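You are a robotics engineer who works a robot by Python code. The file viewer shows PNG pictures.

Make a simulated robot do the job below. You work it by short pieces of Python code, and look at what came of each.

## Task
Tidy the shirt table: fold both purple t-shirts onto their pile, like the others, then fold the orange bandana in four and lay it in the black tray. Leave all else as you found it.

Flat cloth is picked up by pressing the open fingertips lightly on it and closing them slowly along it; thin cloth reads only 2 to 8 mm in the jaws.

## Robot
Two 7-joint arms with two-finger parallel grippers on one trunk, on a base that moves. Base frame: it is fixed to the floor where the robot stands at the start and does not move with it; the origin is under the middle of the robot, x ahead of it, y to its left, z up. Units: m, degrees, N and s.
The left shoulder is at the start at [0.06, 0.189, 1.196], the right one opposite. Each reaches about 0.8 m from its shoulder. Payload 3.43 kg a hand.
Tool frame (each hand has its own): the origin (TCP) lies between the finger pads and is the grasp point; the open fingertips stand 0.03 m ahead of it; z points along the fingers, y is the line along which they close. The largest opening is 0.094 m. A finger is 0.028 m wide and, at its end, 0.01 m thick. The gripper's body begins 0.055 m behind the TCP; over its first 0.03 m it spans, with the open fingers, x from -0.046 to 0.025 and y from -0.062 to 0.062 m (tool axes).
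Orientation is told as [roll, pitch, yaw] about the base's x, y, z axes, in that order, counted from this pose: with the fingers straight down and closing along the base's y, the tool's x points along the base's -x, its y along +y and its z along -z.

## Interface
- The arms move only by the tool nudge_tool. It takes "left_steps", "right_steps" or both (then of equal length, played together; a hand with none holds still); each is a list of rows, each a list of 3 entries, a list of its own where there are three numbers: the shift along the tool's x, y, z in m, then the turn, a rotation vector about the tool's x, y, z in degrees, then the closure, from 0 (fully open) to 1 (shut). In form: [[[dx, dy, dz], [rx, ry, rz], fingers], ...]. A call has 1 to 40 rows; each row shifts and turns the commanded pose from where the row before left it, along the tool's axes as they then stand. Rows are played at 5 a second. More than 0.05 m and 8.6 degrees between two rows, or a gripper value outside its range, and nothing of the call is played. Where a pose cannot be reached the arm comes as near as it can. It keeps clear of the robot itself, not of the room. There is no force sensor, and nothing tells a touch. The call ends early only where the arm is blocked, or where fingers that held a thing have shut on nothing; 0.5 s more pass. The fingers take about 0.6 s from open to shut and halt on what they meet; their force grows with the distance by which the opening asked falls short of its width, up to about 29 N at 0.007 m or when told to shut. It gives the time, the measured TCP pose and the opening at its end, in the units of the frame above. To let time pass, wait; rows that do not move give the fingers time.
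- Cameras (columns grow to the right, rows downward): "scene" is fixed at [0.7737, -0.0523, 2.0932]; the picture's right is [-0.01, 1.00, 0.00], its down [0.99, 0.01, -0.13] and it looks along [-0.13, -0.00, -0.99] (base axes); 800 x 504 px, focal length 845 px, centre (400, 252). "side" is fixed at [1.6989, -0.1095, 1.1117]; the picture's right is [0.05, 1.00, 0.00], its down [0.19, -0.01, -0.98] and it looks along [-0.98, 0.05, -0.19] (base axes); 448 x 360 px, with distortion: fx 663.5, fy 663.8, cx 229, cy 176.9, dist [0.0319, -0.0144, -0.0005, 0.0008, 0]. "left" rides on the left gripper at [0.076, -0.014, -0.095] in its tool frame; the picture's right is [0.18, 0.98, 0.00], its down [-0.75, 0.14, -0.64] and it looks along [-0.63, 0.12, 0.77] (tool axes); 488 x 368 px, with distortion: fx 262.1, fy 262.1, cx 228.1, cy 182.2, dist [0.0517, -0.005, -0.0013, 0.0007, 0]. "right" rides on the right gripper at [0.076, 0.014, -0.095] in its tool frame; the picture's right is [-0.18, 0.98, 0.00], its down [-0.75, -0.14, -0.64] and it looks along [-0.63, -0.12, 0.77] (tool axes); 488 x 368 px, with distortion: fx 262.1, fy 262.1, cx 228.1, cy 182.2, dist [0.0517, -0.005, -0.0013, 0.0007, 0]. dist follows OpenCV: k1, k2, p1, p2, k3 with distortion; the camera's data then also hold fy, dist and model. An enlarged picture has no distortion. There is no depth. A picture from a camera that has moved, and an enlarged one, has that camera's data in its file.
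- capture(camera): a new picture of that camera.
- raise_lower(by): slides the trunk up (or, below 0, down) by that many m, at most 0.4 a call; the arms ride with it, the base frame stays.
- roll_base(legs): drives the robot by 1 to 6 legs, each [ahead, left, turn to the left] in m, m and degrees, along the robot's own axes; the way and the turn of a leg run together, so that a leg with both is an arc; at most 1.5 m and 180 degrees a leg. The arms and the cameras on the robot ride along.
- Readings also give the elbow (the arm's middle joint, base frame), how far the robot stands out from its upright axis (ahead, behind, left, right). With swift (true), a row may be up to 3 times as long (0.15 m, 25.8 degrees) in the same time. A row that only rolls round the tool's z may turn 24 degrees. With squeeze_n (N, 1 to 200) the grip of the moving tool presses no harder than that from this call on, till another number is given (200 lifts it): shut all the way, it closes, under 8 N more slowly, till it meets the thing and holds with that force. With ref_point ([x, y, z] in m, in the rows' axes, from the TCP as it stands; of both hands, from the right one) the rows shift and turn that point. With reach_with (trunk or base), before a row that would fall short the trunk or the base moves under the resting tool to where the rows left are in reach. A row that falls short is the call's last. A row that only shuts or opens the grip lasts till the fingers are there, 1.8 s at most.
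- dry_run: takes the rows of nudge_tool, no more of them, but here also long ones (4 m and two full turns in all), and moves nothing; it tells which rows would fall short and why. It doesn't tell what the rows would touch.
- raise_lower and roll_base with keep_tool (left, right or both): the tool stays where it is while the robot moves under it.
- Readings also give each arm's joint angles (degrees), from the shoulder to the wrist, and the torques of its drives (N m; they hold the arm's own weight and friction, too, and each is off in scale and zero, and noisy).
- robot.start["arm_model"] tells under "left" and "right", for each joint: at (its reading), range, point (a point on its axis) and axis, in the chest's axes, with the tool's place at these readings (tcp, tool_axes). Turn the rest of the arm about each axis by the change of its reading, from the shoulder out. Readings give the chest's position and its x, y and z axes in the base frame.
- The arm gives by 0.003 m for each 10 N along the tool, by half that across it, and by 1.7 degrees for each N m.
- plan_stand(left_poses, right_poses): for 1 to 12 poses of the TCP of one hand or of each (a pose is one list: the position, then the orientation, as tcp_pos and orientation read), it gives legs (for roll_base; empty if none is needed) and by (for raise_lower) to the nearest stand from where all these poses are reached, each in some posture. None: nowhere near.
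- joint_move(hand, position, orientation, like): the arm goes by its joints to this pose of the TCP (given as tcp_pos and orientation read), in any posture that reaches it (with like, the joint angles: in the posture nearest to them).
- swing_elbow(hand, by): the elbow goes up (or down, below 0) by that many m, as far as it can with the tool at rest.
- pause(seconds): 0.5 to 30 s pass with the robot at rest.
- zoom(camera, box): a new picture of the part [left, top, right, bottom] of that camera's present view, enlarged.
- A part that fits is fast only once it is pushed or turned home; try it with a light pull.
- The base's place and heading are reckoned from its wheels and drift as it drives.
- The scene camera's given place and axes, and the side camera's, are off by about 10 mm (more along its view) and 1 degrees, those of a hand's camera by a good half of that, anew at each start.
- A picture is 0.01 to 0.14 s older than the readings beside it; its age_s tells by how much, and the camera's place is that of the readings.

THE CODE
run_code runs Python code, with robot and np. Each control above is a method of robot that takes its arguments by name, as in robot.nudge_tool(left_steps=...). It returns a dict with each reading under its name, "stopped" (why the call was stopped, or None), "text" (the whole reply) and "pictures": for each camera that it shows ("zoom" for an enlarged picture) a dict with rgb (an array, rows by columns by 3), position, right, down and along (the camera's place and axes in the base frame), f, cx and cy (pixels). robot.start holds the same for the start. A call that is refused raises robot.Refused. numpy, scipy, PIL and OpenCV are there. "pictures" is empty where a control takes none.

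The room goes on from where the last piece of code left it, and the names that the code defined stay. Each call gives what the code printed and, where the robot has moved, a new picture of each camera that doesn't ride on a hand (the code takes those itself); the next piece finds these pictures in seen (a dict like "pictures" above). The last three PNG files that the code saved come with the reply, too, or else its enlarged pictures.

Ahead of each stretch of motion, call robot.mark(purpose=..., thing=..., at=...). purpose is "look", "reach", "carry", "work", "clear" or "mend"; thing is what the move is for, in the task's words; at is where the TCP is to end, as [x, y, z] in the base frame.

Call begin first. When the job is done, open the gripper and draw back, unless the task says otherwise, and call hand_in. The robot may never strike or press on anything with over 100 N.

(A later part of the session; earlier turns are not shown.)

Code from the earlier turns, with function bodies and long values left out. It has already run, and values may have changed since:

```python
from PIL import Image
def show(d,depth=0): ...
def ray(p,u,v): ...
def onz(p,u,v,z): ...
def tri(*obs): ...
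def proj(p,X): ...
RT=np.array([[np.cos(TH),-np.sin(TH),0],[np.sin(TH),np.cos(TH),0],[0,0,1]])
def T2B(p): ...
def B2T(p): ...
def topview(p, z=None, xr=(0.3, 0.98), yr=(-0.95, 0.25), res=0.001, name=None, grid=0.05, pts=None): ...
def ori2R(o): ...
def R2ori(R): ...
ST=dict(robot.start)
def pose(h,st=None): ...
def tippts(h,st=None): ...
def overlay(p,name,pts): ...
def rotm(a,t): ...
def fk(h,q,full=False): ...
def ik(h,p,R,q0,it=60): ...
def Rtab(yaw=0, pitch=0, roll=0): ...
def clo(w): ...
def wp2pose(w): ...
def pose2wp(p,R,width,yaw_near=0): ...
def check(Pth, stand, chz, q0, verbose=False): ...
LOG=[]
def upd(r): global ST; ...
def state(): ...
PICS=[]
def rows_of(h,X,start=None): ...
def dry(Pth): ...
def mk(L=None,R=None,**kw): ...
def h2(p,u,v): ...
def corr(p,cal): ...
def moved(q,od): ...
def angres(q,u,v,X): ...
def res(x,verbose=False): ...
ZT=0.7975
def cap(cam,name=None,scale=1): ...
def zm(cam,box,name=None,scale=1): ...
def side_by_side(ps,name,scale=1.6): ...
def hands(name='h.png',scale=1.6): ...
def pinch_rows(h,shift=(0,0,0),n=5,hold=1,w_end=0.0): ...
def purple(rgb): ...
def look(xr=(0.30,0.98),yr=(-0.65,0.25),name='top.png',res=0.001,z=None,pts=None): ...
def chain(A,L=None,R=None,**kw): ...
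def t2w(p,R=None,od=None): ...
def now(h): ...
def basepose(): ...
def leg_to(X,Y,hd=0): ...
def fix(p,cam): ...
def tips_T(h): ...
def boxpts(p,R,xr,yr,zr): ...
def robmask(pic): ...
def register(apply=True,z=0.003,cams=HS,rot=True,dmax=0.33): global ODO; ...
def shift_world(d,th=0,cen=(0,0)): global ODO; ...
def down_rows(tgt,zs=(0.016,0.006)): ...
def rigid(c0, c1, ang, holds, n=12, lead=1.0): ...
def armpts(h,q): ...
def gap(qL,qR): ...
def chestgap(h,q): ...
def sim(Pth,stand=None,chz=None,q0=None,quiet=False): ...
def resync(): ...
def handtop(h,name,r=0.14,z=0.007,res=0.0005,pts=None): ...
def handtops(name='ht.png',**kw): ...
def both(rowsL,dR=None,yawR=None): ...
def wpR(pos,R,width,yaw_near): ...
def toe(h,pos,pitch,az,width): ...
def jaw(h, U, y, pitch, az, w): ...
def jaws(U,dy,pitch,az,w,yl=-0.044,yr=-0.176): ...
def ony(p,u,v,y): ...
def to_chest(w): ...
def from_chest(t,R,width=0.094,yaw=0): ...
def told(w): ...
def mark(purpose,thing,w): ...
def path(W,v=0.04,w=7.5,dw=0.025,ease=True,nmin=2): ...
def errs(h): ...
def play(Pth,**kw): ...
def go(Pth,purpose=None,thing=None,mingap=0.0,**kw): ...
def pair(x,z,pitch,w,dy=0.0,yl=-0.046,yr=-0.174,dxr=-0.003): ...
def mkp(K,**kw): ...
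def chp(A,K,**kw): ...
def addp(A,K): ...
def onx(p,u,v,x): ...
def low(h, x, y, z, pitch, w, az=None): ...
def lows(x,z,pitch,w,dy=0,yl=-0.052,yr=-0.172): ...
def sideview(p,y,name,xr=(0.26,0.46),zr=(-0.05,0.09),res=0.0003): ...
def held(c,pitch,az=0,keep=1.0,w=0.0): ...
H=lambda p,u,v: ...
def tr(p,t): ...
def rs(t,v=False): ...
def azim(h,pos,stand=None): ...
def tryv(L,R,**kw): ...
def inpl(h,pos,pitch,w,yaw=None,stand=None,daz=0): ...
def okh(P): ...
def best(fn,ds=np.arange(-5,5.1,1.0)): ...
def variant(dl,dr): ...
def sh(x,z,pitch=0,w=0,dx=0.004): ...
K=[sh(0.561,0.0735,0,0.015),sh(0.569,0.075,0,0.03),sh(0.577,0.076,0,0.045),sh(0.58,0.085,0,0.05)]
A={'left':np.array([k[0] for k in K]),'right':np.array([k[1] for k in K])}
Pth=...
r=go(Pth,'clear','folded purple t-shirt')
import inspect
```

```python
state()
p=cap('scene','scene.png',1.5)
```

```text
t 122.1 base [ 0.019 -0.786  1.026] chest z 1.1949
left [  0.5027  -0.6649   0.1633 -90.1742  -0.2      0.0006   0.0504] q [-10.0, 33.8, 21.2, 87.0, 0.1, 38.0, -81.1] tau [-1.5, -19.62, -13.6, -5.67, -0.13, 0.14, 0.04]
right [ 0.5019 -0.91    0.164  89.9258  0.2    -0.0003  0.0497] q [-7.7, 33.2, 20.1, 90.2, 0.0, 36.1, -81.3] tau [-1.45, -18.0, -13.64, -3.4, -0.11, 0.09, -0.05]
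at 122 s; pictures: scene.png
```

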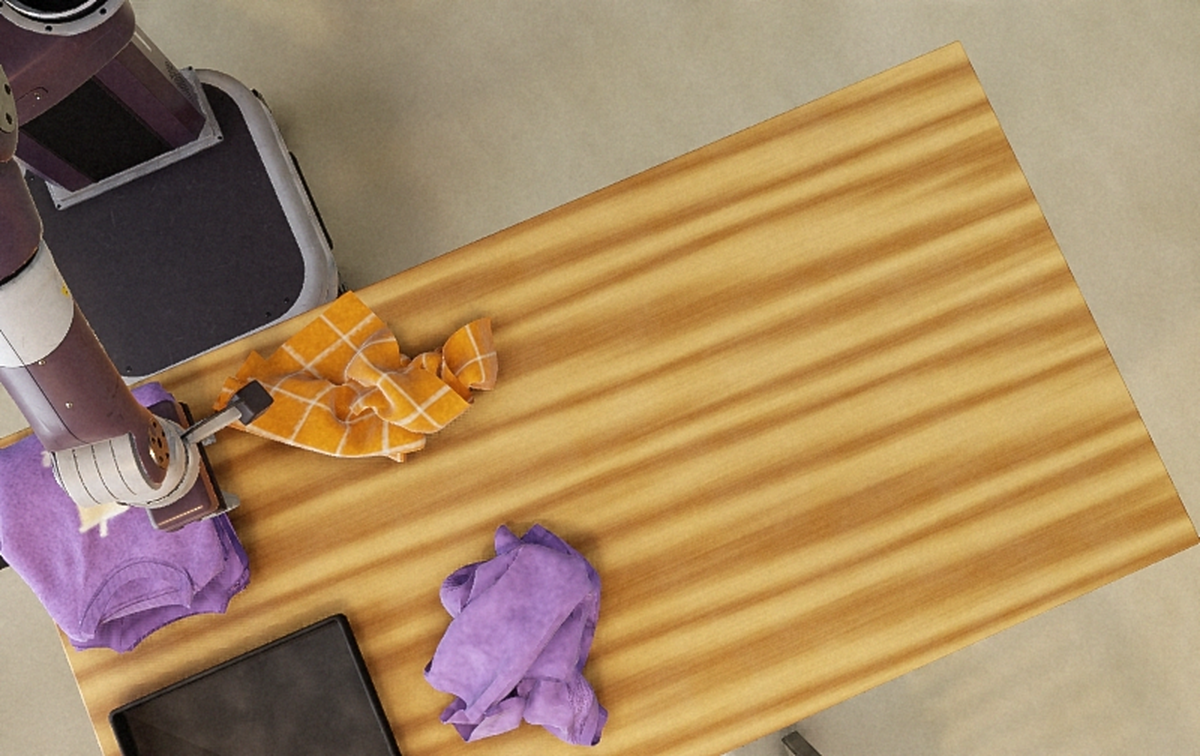

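```python
a=cap('left','l.png',2); b=cap('right','r.png',2)
s=cap('side','side.png',2.5)
```

```text
at 122 s; pictures: l.png, r.png, side.png
```

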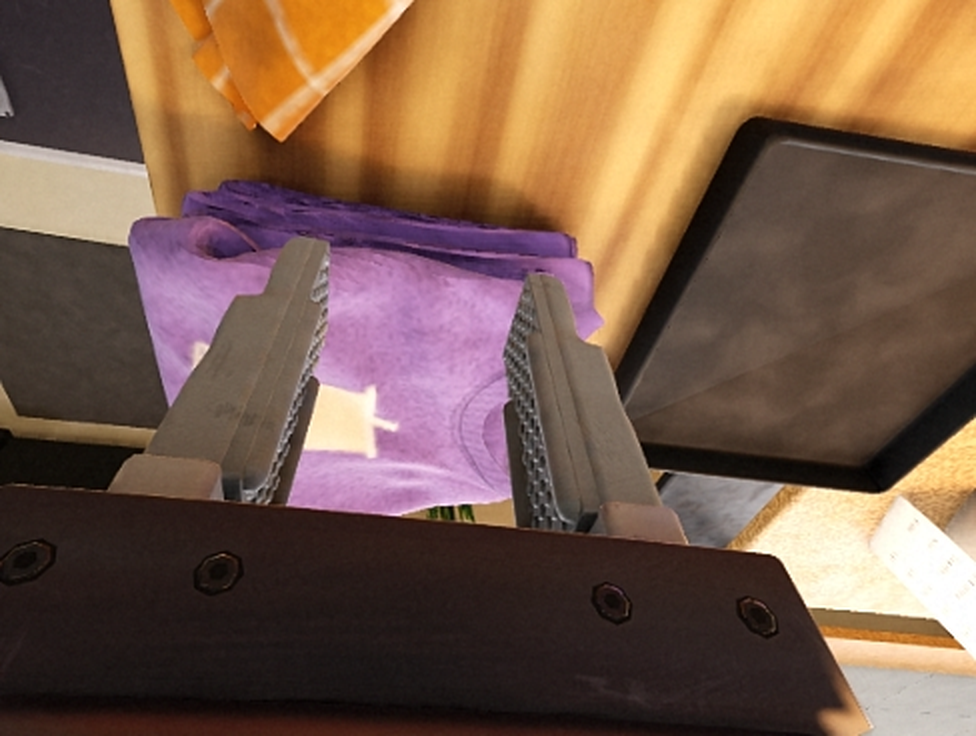

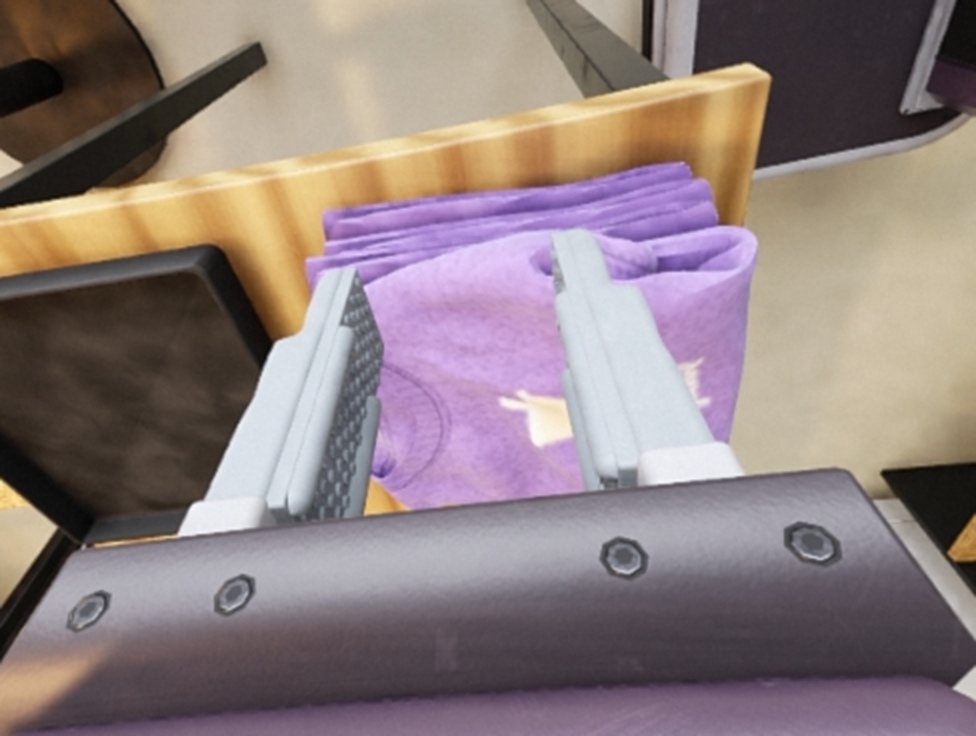

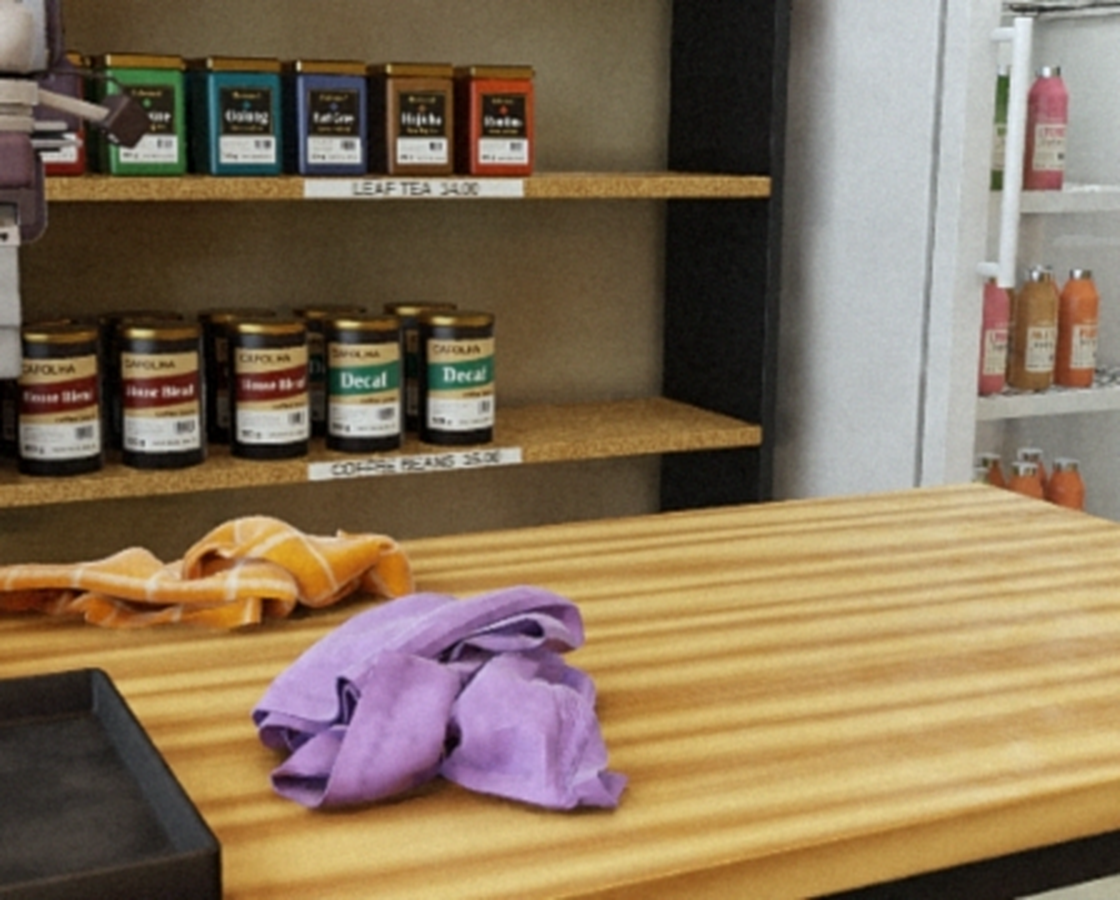

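```python
zb=zm('right',(140,60,400,260),'zr.png',2)
za=zm('left',(50,70,320,270),'zl.png',2)
zs=zm('scene',(0,240,200,450),'zs.png',2)
print(zb['rgb'].shape,za['rgb'].shape,zs['rgb'].shape)
```

```text
(372, 488, 3) (372, 488, 3) (504, 800, 3)
at 122 s; pictures: zr.png, zl.png, zs.png
```

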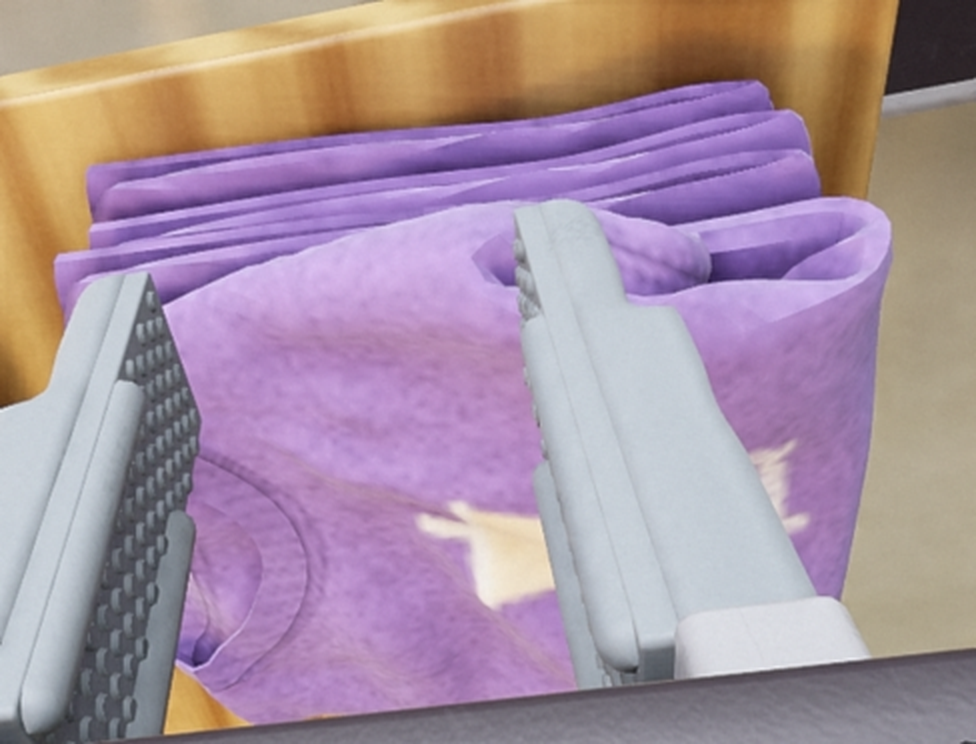

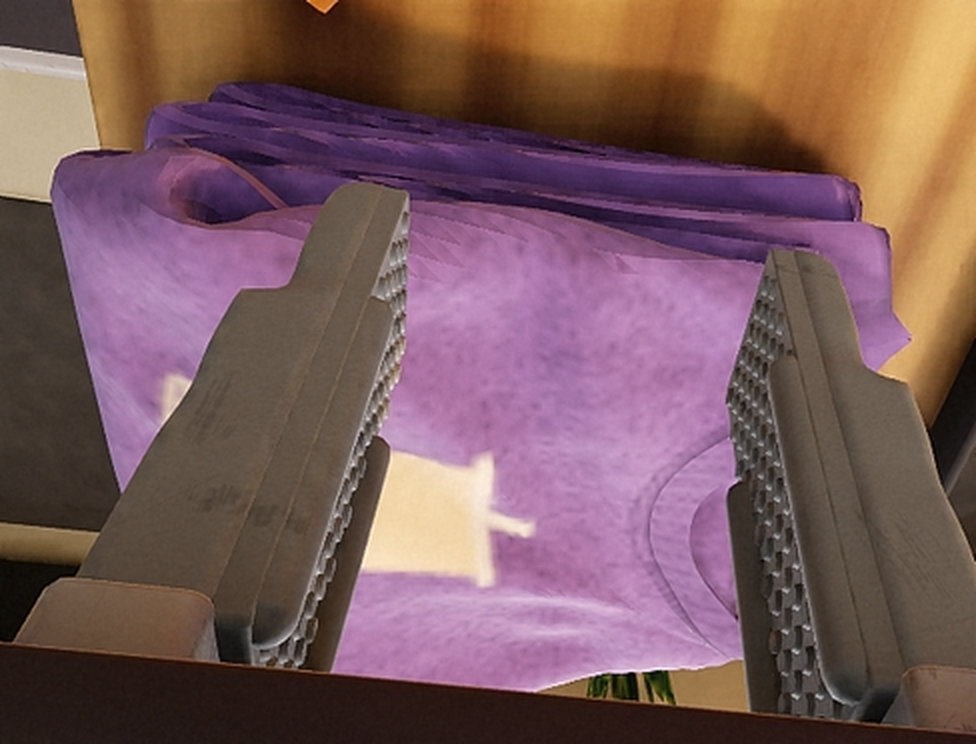

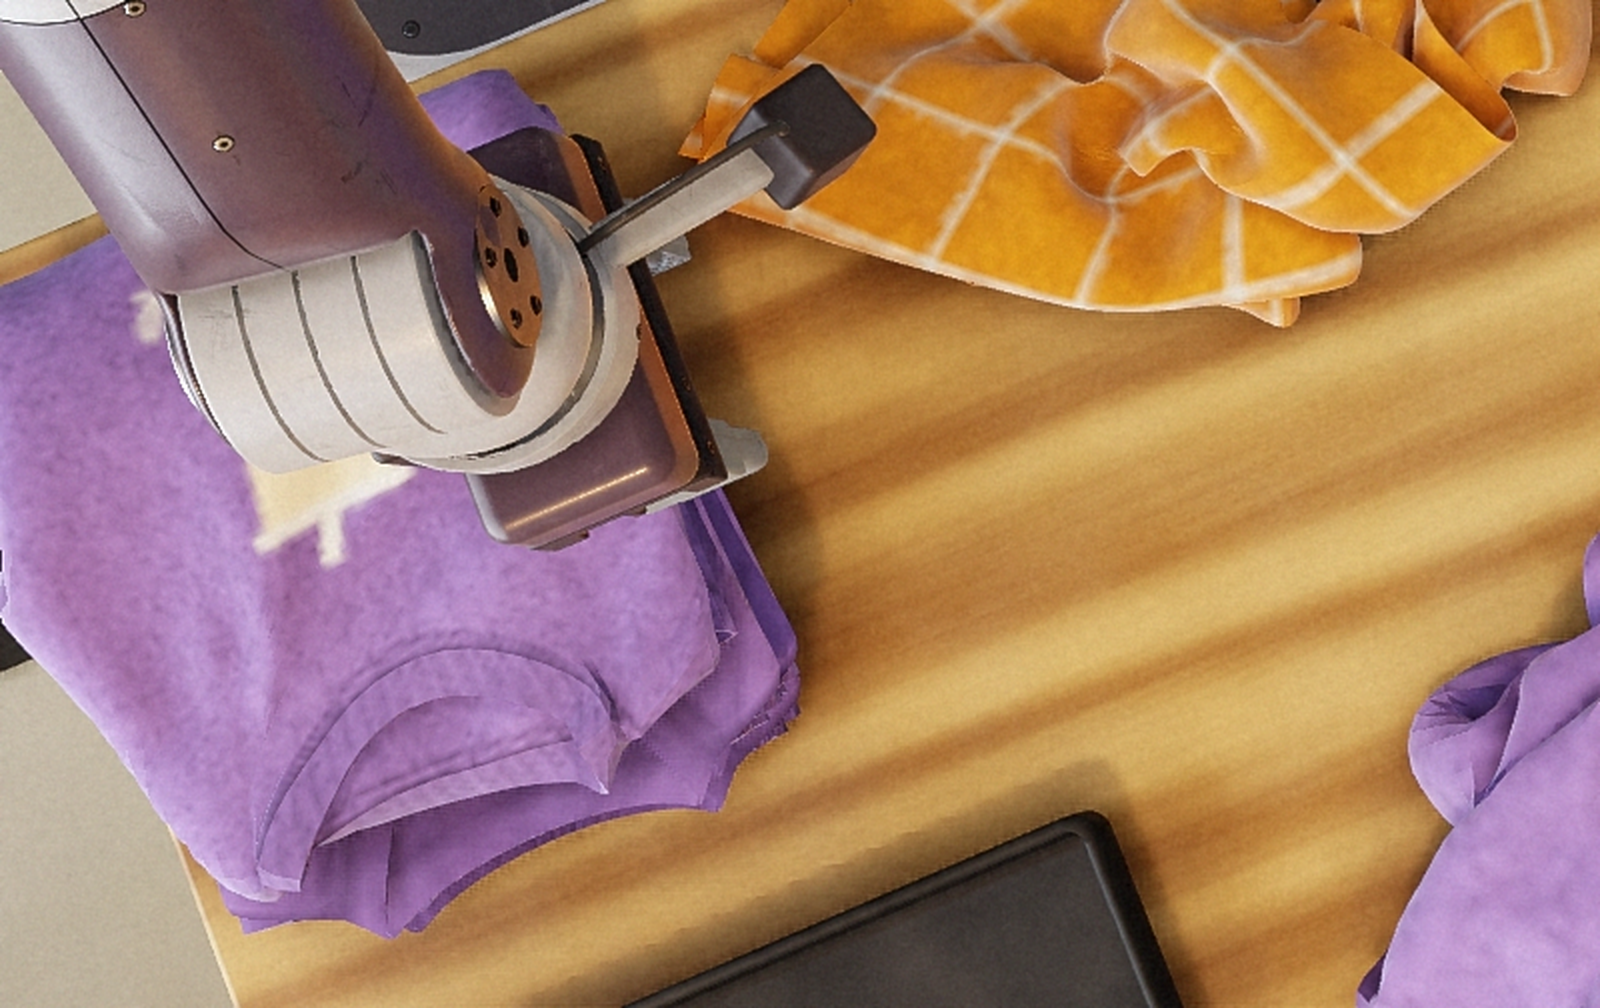

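```python
s2=zm('scene',(265,335,425,504),'s2.png',2)
d2=zm('side',(90,220,260,335),'d2.png',3)
s=look((0.58,0.94),(-0.66,-0.30),'top.png',0.0004,0.04)
```

```text
at 122 s; pictures: s2.png, d2.png, top.png
```

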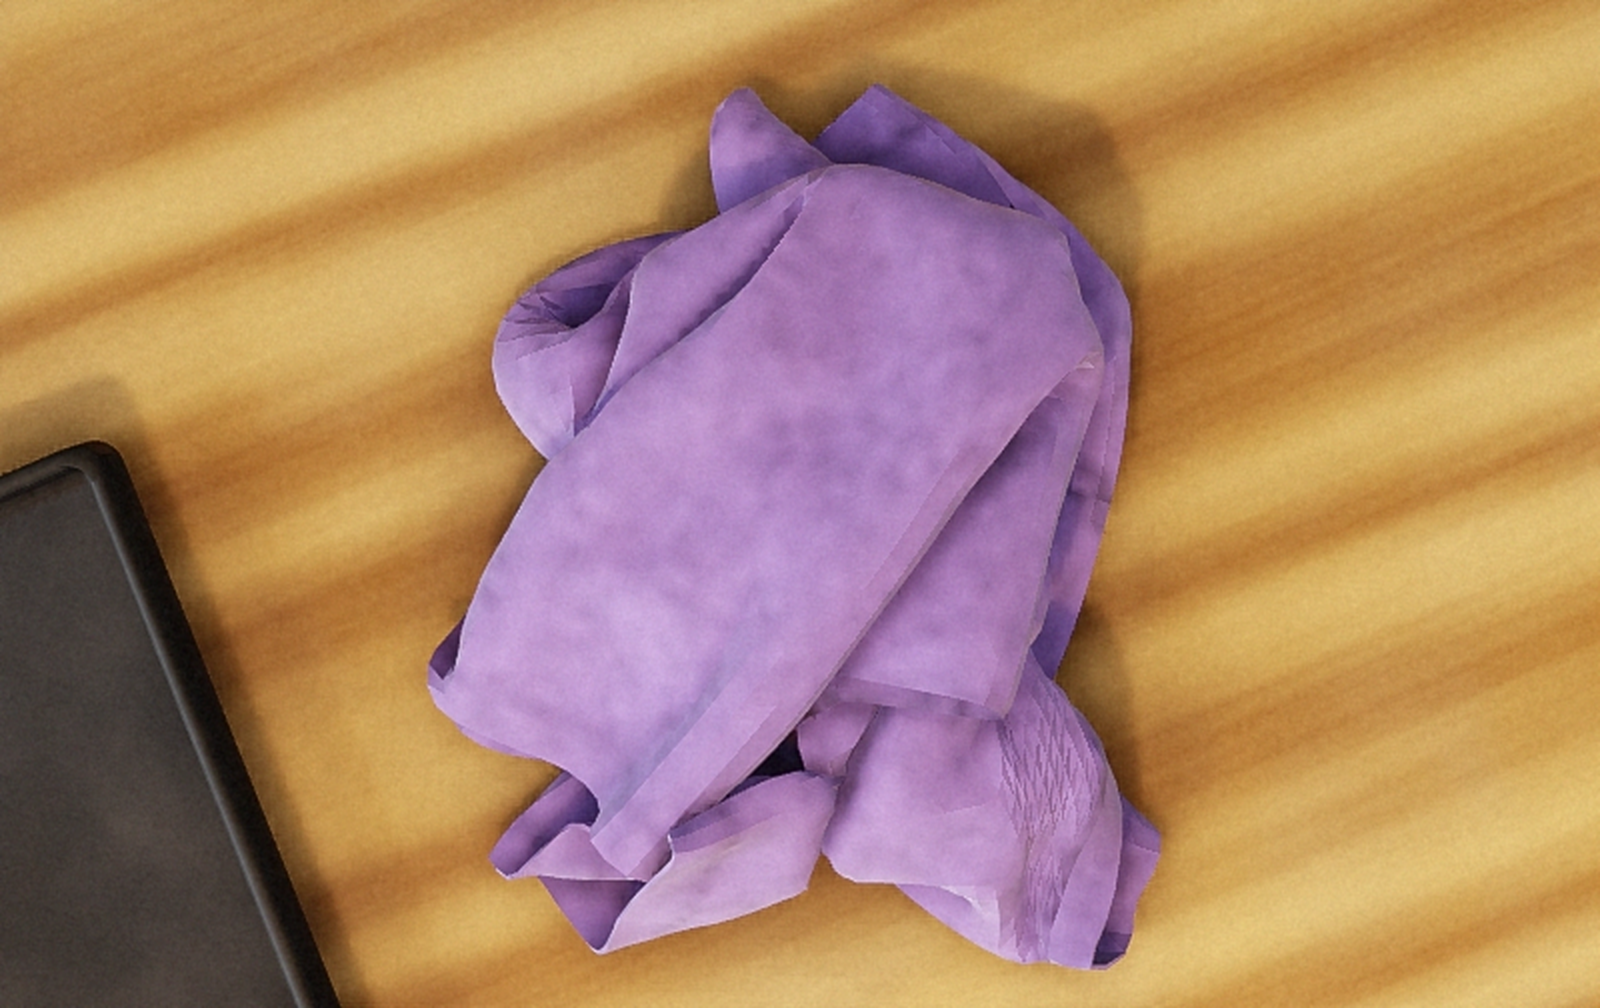

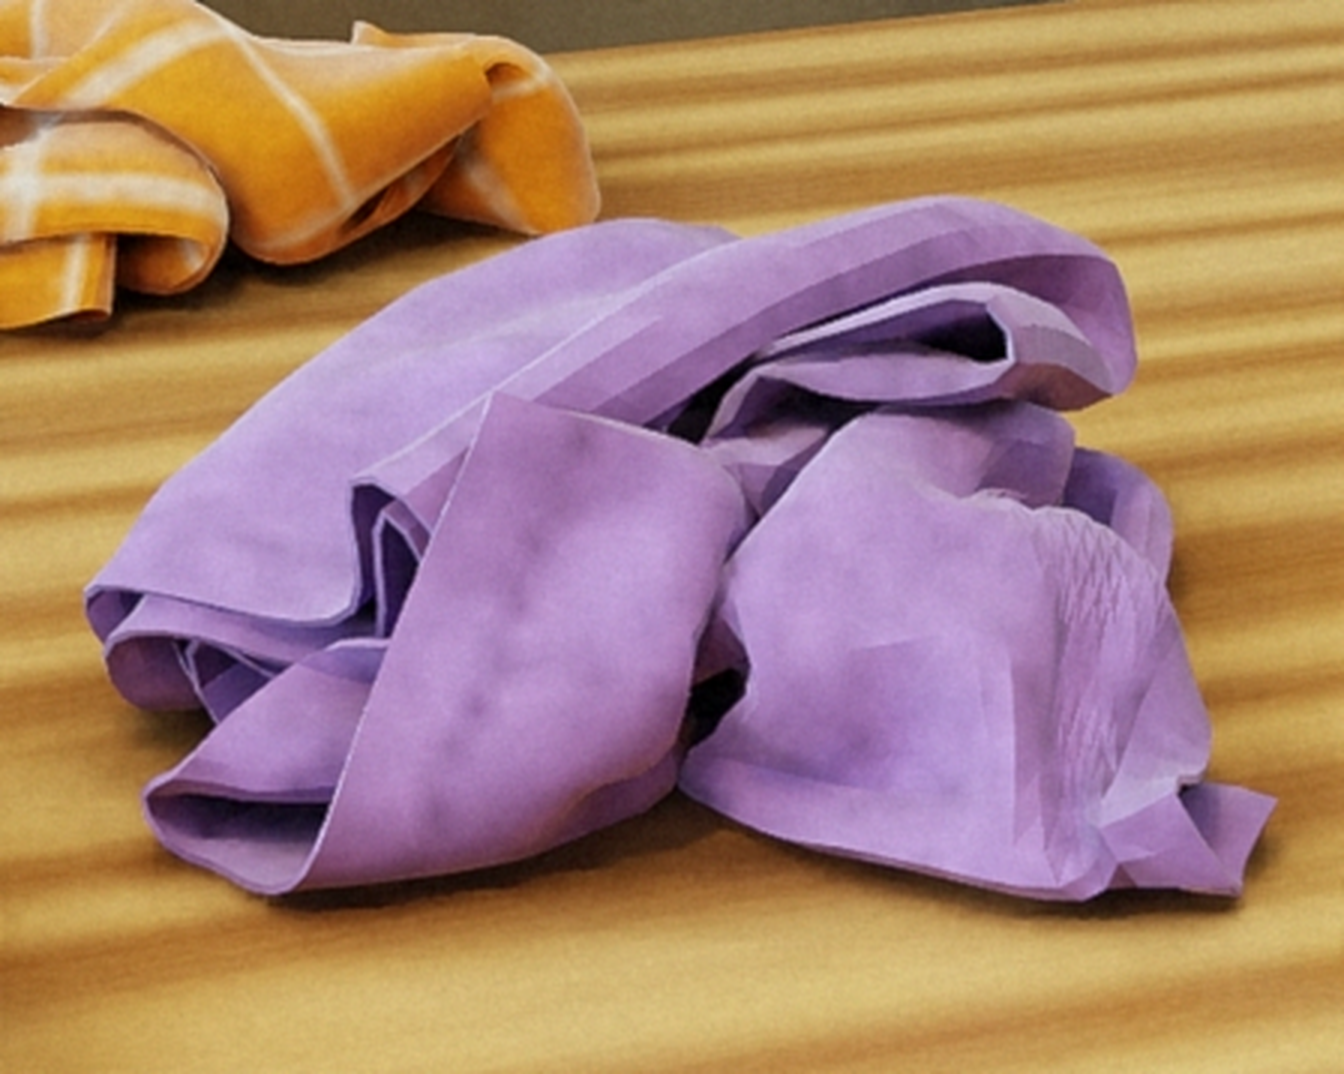

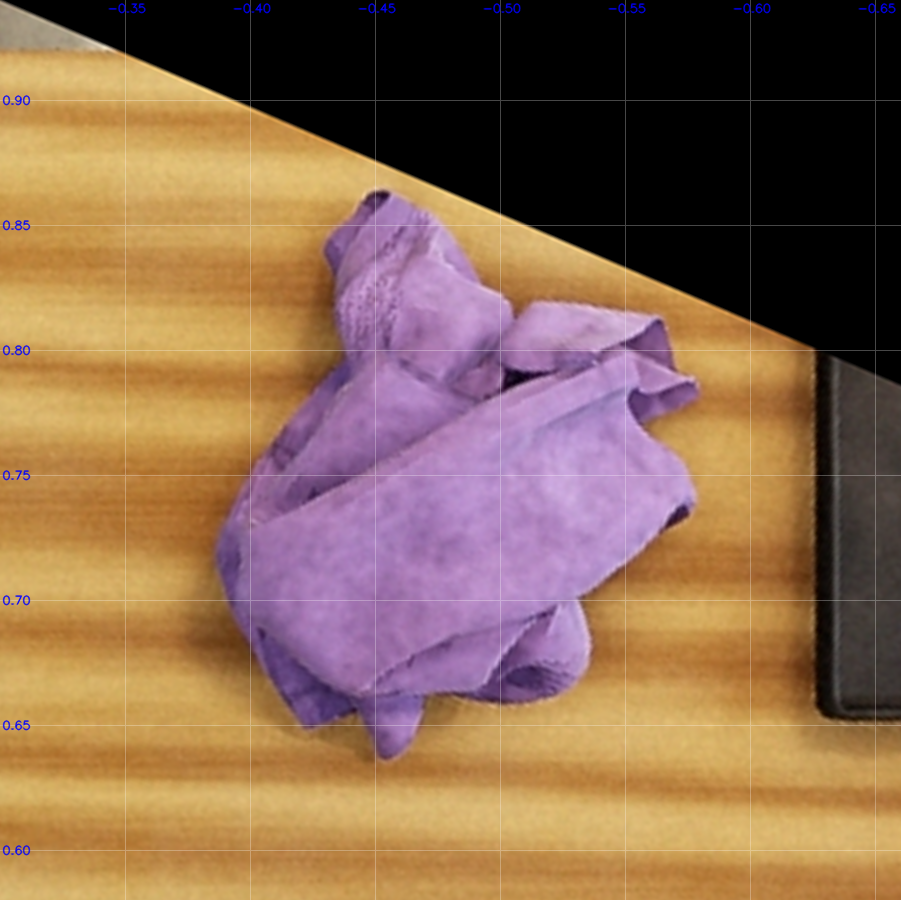

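```python
print(len(PICS))
for i,p in enumerate(PICS):
    if p['rgb'].shape[1]==488: 
        c=B2T(p['position']); print(i,np.round(c,2),np.round(np.array(p['along'])@RT,2),end=' | ')
import os; print(sorted(os.listdir('.')))
```

```text
132
0 [ 0.39 -0.05  1.06] [ 0.62 -0.14 -0.77] | 1 [ 0.15 -0.31  1.07] [ 0.52 -0.36 -0.77] | 4 [ 0.38 -0.    1.06] [ 0.62  0.12 -0.77] | 5 [ 0.26 -0.34  1.08] [ 0.62 -0.11 -0.77] | 7 [0.4  0.12 0.97] [ 0.12 -0.63 -0.77] | 8 [ 0.49 -0.34  0.97] [ 0.12  0.63 -0.77] | 11 [0.41 0.1  0.92] [ 0.13 -0.63 -0.77] | 12 [ 0.5  -0.35  0.92] [ 0.13  0.63 -0.77] | 13 [0.42 0.11 0.92] [ 0.13 -0.63 -0.76] | 14 [ 0.51 -0.35  0.92] [ 0.12  0.63 -0.77] | 15 [0.29 0.1  1.39] [ 0.46 -0.63 -0.63] | 16 [ 0.3  -0.35  1.31] [ 0.4   0.63 -0.67] | 27 [0.64 0.1  1.1 ] [ 0.51 -0.63 -0.58] | 28 [ 0.62 -0.35  1.03] [ 0.47  0.63 -0.62] | 30 [0.82 0.1  0.97] [ 0.44 -0.63 -0.64] | 31 [ 0.76 -0.35  0.94] [ 0.32  0.63 -0.71] | 33 [0.67 0.11 0.93] [ 0.13 -0.63 -0.77] | 34 [ 0.75 -0.35  0.93] [ 0.13  0.63 -0.77] | 36 [0.48 0.1  0.98] [ 0.13 -0.63 -0.77] | 37 [ 0.55 -0.36  0.98] [ 0.12  0.63 -0.77] | 39 [ 0.55 -0.36  0.98] [ 0.12  0.63 -0.77] | 41 [0.48 0.1  0.98] [ 0.13 -0.63 -0.77] | 42 [ 0.55 -0.36  0.98] [ 0.12  0.63 -0.77] | 43 [ 0.54 -0.35  0.98] [ 0.13  0.63 -0.77] | 44 [0.47 0.1  0.98] [ 0.13 -0.63 -0.77] | 45 [0.48 0.1  0.92] [ 0.13 -0.63 -0.77] | 46 [ 0.55 -0.35  0.93] [ 0.12  0.63 -0.77] | 47 [0.72 0.11 0.94] [ 0.05 -0.63 -0.78] | 48 [ 0.67 -0.36  0.93] [-0.12  0.63 -0.77] | 50 [0.74 0.09 1.01] [ 0.18 -0.63 -0.76] | 51 [ 0.65 -0.37  1.  ] [ 0.12  0.63 -0.77] | 53 [0.69 0.12 0.93] [ 0.13 -0.63 -0.77] | 54 [ 0.68 -0.3   0.93] [ 0.12  0.63 -0.77] | 55 [0.54 0.05 0.93] [ 0.44 -0.47 -0.76] | 56 [ 0.75 -0.31  0.93] [-0.22  0.6  -0.77] | 59 [ 0.32 -0.11  0.93] [ 0.65  0.09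 -0.76] | 60 [ 0.73 -0.15  0.93] [-0.61  0.18 -0.77] | 61 [0.68 0.02 0.97] [ 0.07 -0.64 -0.77] | 62 [ 0.66 -0.27  0.97] [ 0.18  0.62 -0.77] | 64 [0.68 0.02 0.97] [ 0.07 -0.64 -0.77] | 65 [ 0.66 -0.27  0.97] [ 0.18  0.62 -0.77] | 66 [0.67 0.02 0.93] [ 0.1  -0.64 -0.77] | 67 [ 0.66 -0.27  0.93] [ 0.16  0.62 -0.76] | 68 [0.36 0.03 1.04] [ 0.29 -0.64 -0.71] | 69 [ 0.35 -0.26  1.04] [ 0.35  0.62 -0.7 ] | 72 [0.36 0.03 1.04] [ 0.29 -0.64 -0.71] | 73 [ 0.35 -0.26  1.04] [ 0.35  0.62 -0.7 ] | 74 [0.36 0.03 0.93] [ 0.29 -0.64 -0.71] | 75 [ 0.34 -0.25  0.93] [ 0.36  0.63 -0.69] | 77 [0.28 0.04 0.93] [ 0.41 -0.64 -0.66] | 78 [ 0.27 -0.25  0.93] [ 0.47  0.62 -0.63] | 81 [0.28 0.04 0.93] [ 0.41 -0.64 -0.65] | 82 [ 0.27 -0.25  0.93] [ 0.47  0.62 -0.62] | 83 [0.23 0.08 0.91] [ 0.28 -0.78 -0.56] | 84 [ 0.22 -0.28  0.92] [ 0.35  0.71 -0.6 ] | 86 [0.23 0.08 0.91] [ 0.28 -0.78 -0.56] | 87 [ 0.22 -0.28  0.92] [ 0.35  0.71 -0.6 ] | 88 [0.37 0.05 0.91] [ 0.26 -0.76 -0.6 ] | 89 [ 0.36 -0.27  0.91] [ 0.27  0.75 -0.6 ] | 91 [0.2  0.09 0.82] [ 0.52 -0.85 -0.11] | 92 [ 0.2  -0.3   0.82] [ 0.54  0.83 -0.12] | 93 [0.26 0.06 0.85] [ 0.53 -0.85  0.02] | 94 [ 0.26 -0.28  0.84] [0.55 0.84 0.02] | 96 [0.26 0.06 0.85] [ 0.53 -0.85  0.02] | 97 [ 0.26 -0.28  0.84] [0.55 0.84 0.02] | 98 [0.25 0.06 0.81] [ 0.53 -0.85  0.02] | 99 [ 0.26 -0.28  0.81] [0.55 0.84 0.02] | 100 [0.25 0.06 0.81] [ 0.53 -0.85  0.02] | 101 [ 0.26 -0.28  0.81] [0.55 0.84 0.02] | 102 [0.24 0.06 1.14] [ 0.3  -0.85 -0.44] | 103 [ 0.24 -0.28  1.13] [ 0.3   0.84 -0.45] | 104 [ 0.38 -0.62  1.14] [ 0.3  -0.85 -0.44] | 105 [ 0.38 -0.97  1.13] [ 0.3   0.84 -0.45] | 107 [ 0.57 -0.61  0.96] [-0.11 -0.84 -0.52] | 108 [ 0.57 -0.96  0.96] [-0.15  0.85 -0.51] | 110 [ 0.61 -0.61  1.01] [ 0.05 -0.84 -0.53] | 111 [ 0.61 -0.96  1.  ] [ 0.03  0.84 -0.54] |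 112 [ 0.33 -0.55  1.12] [ 0.48 -0.7  -0.53] | 113 [ 0.33 -1.01  1.12] [ 0.44  0.73 -0.52] | 114 [ 0.31 -0.64  1.12] [ 0.14 -0.63 -0.77] | 115 [ 0.3  -0.93  1.13] [ 0.12  0.63 -0.77] | 116 [ 0.26 -0.64  1.12] [ 0.14 -0.63 -0.76] | 117 [ 0.26 -0.93  1.13] [ 0.12  0.63 -0.77] | 118 [ 0.45 -0.64  1.21] [ 0.13 -0.63 -0.76] | 119 [ 0.45 -0.93  1.21] [ 0.12  0.63 -0.77] | 120 [ 0.51 -0.64  1.02] [ 0.13 -0.63 -0.76] | 121 [ 0.51 -0.93  1.02] [ 0.12  0.63 -0.77] | 122 [ 0.55 -0.64  0.99] [ 0.12 -0.63 -0.76] | 123 [ 0.55 -0.93  0.99] [ 0.11  0.63 -0.76] | 124 [ 0.5  -0.59  1.08] [ 0.12 -0.63 -0.77] | 125 [ 0.49 -0.99  1.08] [ 0.13  0.63 -0.77] | 128 [ 0.5  -0.59  1.08] [ 0.12 -0.63 -0.77] | 129 [ 0.49 -0.99  1.08] [ 0.13  0.63 -0.77] | ['.link', '.mark', '.new', '.shown', 'd2.png', 'l.png', 'now.json', 'pics', 'printed.txt', 'r.png', 's2.png', 'scene.png', 'side.png', 'top.png', 'z1.png', 'z2.png', 'z3.png', 'z4.png', 'z6.png', 'zl.png', 'zr.png', 'zs.png']
at 122 s; pictures: none, as the robot has not moved
```

```python
def showp(idx,name,scale=1.6):
    ims=[Image.fromarray(PICS[i]['rgb']) for i in idx]
    W=sum(int(i.width*scale) for i in ims); Hh=max(int(i.height*scale) for i in ims)
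    o=Image.new('RGB',(W,Hh)); x=0
    for i in ims:
        o.paste(i.resize((int(i.width*scale),int(i.height*scale)),Image.LANCZOS),(x,0)); x+=int(i.width*scale)
    o.save(name)
showp([7,8],'o1.png'); showp([36,37],'o2.png'); showp([15,16],'o3.png')
```

```text
at 122 s; pictures: o1.png, o2.png, o3.png
```

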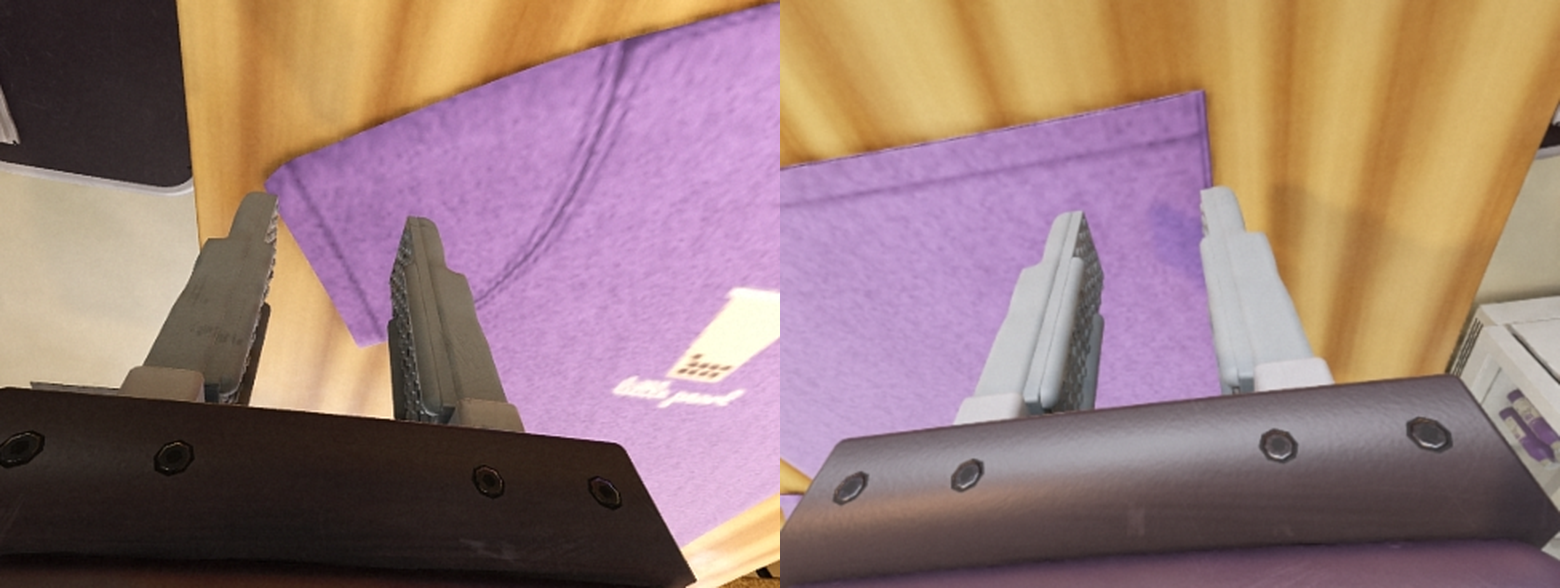

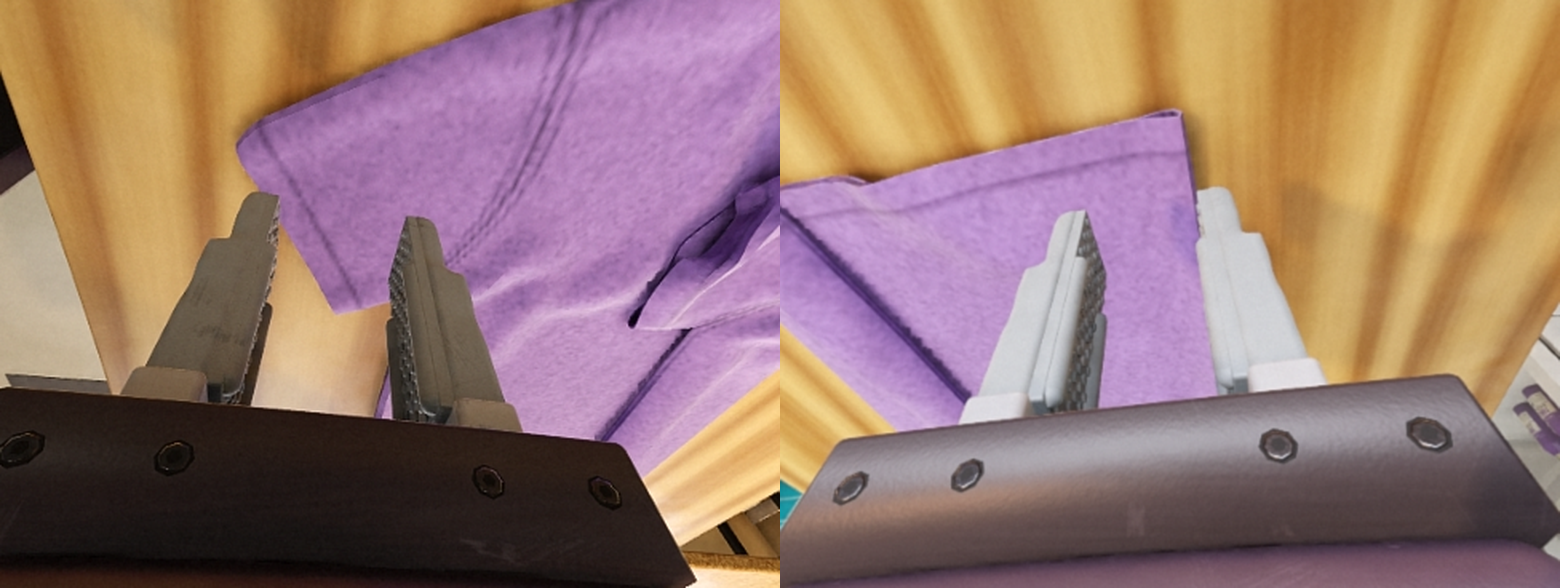

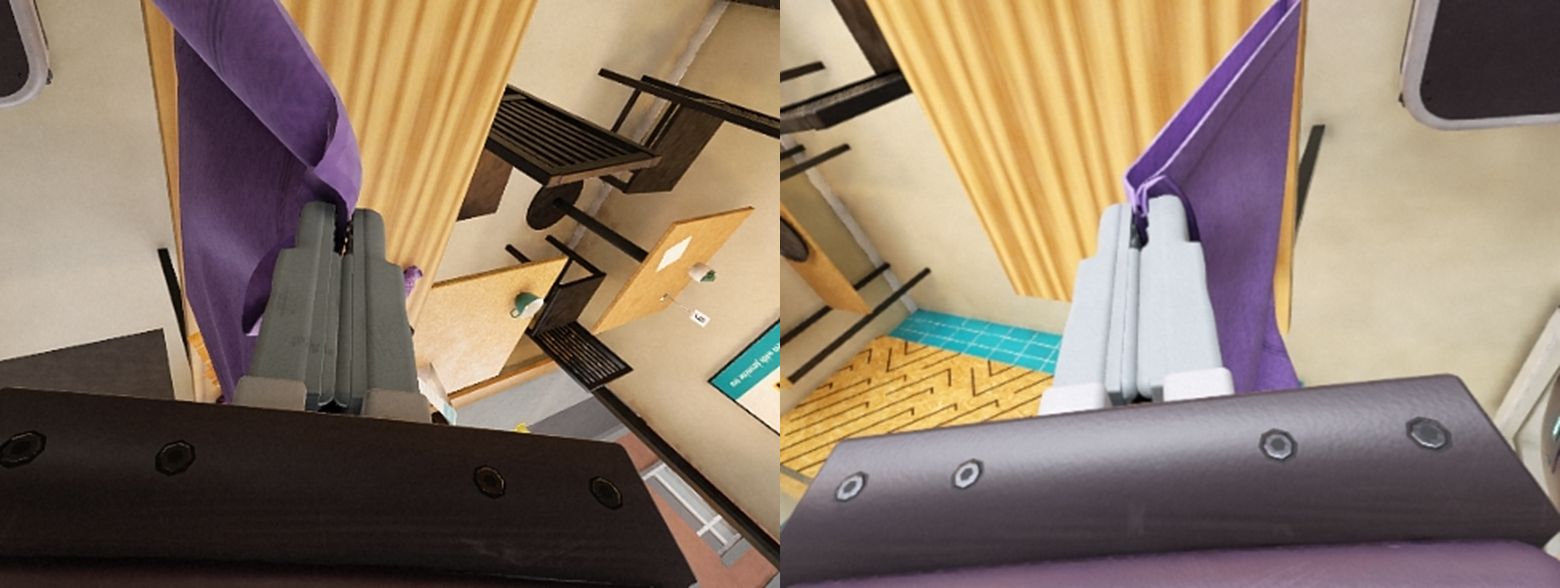

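```python
print({k:v for k,v in ST.items() if k not in('text','pictures')})
bx,by,bh=basepose()
def legs_via(pts):
    bx,by,bh=basepose(); L=[]
    for X,Y,hd in pts:
        th=np.radians(hd-bh); d=rotm([0,0,1],-np.radians(bh))@np.array([X-bx,Y-by,0])
        V=np.eye(2) if abs(th)<1e-4 else np.array([[np.sin(th),-(1-np.cos(th))],[1-np.cos(th),np.sin(th)]])/th
        a=np.linalg.solve(V,d[:2]); L.append([float(a[0]),float(a[1]),float(np.degrees(th))]); bx,by,bh=X,Y,hd
    return L
print(legs_via([(0.07,-0.60,0.5),(0.19,-0.47,0)]))
```

```text
{'stopped': None, 'time': 122.1, 'left_tcp_pos': [0.7385, -0.428, 0.9908], 'left_orientation': [-0.2, 0.0, -67.2], 'left_width': 0.0504, 'left_joint angles': [-10.0, 33.8, 21.2, 87.0, 0.1, 38.0, -81.1], 'left_joint torques': [-1.5, -19.62, -13.6, -5.67, -0.13, 0.14, 0.04], 'left_elbow': [0.548, -0.4751, 1.3902], 'right_tcp_pos': [0.8332, -0.654, 0.9915], 'right_orientation': [-0.2, 0.0, 112.9], 'right_width': 0.0497, 'right_joint angles': [-7.7, 33.2, 20.1, 90.2, 0.0, 36.1, -81.3], 'right_joint torques': [-1.45, -18.0, -13.64, -3.4, -0.11, 0.09, -0.05], 'right_elbow': [0.6699, -0.7539, 1.395], 'trunk travel left (down, up)': [-0.767, 0.223], 'robot x, y, heading': [0.3405, -0.7279, 24.0], 'stands out': [0.54, 0.26, 0.26, 0.26], 'chest position': [0.3409, -0.7279, 1.1949], 'chest axes': [[0.9145, 0.4047, -0.0021], [-0.4047, 0.9145, 0.0001], [0.002, 0.0008, 1.0]], 'arm_model': {'left': {'at': [-9.04, 33.47, 21.99, 95.88, 0.16, 29.2, 8.91], 'range': [[-129.0, 129.0], [-18.0, 155.0], [-26.0, 95.0], [2.0, 147.0], [-164.0, 164.0], [-115.0, 55.0], [-172.0, 172.0]], 'point': [[0.0582, 0.1892, -0.0996], [0.058, 0.1893, 0.0004], [0.1443, 0.1755, 0.133], [0.2928, 0.1519, 0.1947], [0.3639, 0.1406, 0.1355], [0.4513, 0.1267, -0.0258], [0.4507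, 0.1267, -0.0957]], 'axis': [[-0.0017, 0.0004, 1.0], [0.1572, 0.9876, -0.0001], [0.1572, 0.9876, -0.0001], [0.1572, 0.9876, -0.0001], [-0.475, 0.0757, 0.8767], [0.1549, 0.9879, -0.0014], [0.008, 0.0002, 1.0]], 'slides': [False, False, False, False, False, False, False], 'tcp': [0.4496, 0.1266, -0.2307], 'tool_axes': [[-1.0, 0.0, 0.008], [0.0, 1.0, -0.0002], [-0.008, -0.0002, -1.0]]}, 'right': {'at': [9.99, 17.82, 25.33, 123.75, 0.53, 13.5, -10.45], 'range': [[-129.0, 129.0], [-18.0, 155.0], [-26.0, 95.0], [2.0, 147.0], [-164.0, 164.0], [-115.0, 55.0], [-172.0, 172.0]], 'point': [[0.0582, -0.1884, -0.0994], [0.058, -0.1884, 0.0006], [0.1056, -0.1968, 0.1518], [0.2373, -0.22, 0.2441], [0.29, -0.2292, 0.1678], [0.3314, -0.2365, -0.0113], [0.3311, -0.2363, -0.0813]], 'axis': [[0.0017, -0.0004, -1.0], [0.1734, 0.9848, -0.0001], [0.1734, 0.9848, -0.0001], [0.1734, 0.9848, -0.0001], [0.2249, -0.0397, -0.9736], [0.1823, 0.9832, 0.002], [-0.0048, 0.003, -1.0]], 'slides': [False, False, False, False, False, False, False], 'tcp': [0.3304, -0.2359, -0.2163], 'tool_axes': [[-1.0, 0.0009, 0.0048], [0.0009, 1.0, 0.003], [-0.0048, 0.003, -1.0]]}}, "left joints allow a turn about the tool's z of": [90.0, -250.0], "right joints allow a turn about the tool's z of": [250.0, -90.0], 'stopped in row 13 (right hand)': 'the arm was blocked; the commanded pose is now the measured one', 'stopped in row 11 (right hand)': "the arm was blocked (arm near the robot's body); the commanded pose is now the measured one"}
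[[0.053112315691122486, 0.18501964118580558, -0.525760243697821], [0.1205664704623824, 0.12947557621784236, -0.5]]
at 122 s; pictures: none, as the robot has not moved
```

```python
seen_=[]
for l in LOG:
    if 'robot x, y, heading' in l:
        x,y,h=l['robot x, y, heading']; p=np.round(B2T([x,y,0])[:2],2)
        t=(p[0],p[1],round(h-23.8),round(l['chest position'][2],2))
        if not seen_ or seen_[-1]!=t: seen_.append(t)
print([tuple(float(v) for v in t) for t in seen_])
```

```text
[(-0.0, -0.12, 0.0, 1.2), (0.2, -0.12, 0.0, 1.2), (0.01, -0.11, 0.0, 1.2), (-0.08, -0.12, 0.0, 1.2), (-0.08, -0.12, 0.0, 1.17), (-0.08, -0.12, 0.0, 1.18), (-0.08, -0.12, 0.0, 1.19), (-0.08, -0.12, 0.0, 1.2), (-0.08, -0.12, 0.0, 1.19), (0.06, -0.8, 0.0, 1.19), (0.06, -0.8, 0.0, 1.2), (0.06, -0.8, 0.0, 1.19), (0.02, -0.8, 0.0, 1.2), (0.02, -0.8, 0.0, 1.19)]
at 122 s; pictures: none, as the robot has not moved
```

```python
robot.mark(purpose='reach',thing='crumpled purple t-shirt',at=[float(v) for v in told([0.68,-0.35,0.165,-90,0,0,0.05])[0]])
r=upd(robot.roll_base(legs=legs_via([(0.07,-0.60,0.5),(0.19,-0.47,0)])))
resync(); state()
register()
state()
a=cap('left','l.png',2); b=cap('right','r.png',2)
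```

```text
t 125.4 base [ 0.197 -0.467 -0.374] chest z 1.1949
left [  0.6817  -0.3568   0.1643 -91.4743  -0.2999   0.0077   0.0504] q [-10.1, 33.7, 21.2, 87.1, 0.0, 38.1, -81.0] tau [-1.37, -19.73, -13.25, -5.35, -0.08, 0.05, 0.03]
right [ 0.6757 -0.6016  0.1642 88.5258  0.1    -0.0026  0.0497] q [-7.8, 33.2, 20.1, 90.2, -0.1, 36.3, -81.1] tau [-0.8, -18.35, -13.14, -3.26, -0.06, 0.05, -0.13]
left shift mm [-4.1  3.6] ncc 0.294 37660
right shift mm [-8.1 -8.9] ncc 0.217 38566
joint [-5.6  1.8] -0.5557400458016838 0.2220902489703343
t 125.4 base [ 0.191 -0.46  -0.93 ] chest z 1.1949
left [  0.6773  -0.3549   0.1643 -92.03    -0.2998   0.0106   0.0504] q [-10.1, 33.7, 21.2, 87.1, 0.0, 38.1, -81.0] tau [-1.37, -19.73, -13.25, -5.35, -0.08, 0.05, 0.03]
right [ 0.669  -0.5997  0.1642 87.97    0.0999 -0.0035  0.0497] q [-7.8, 33.2, 20.1, 90.2, -0.1, 36.3, -81.1] tau [-0.8, -18.35, -13.14, -3.26, -0.06, 0.05, -0.13]
at 125 s; pictures: scene, side, l.png, r.png
```

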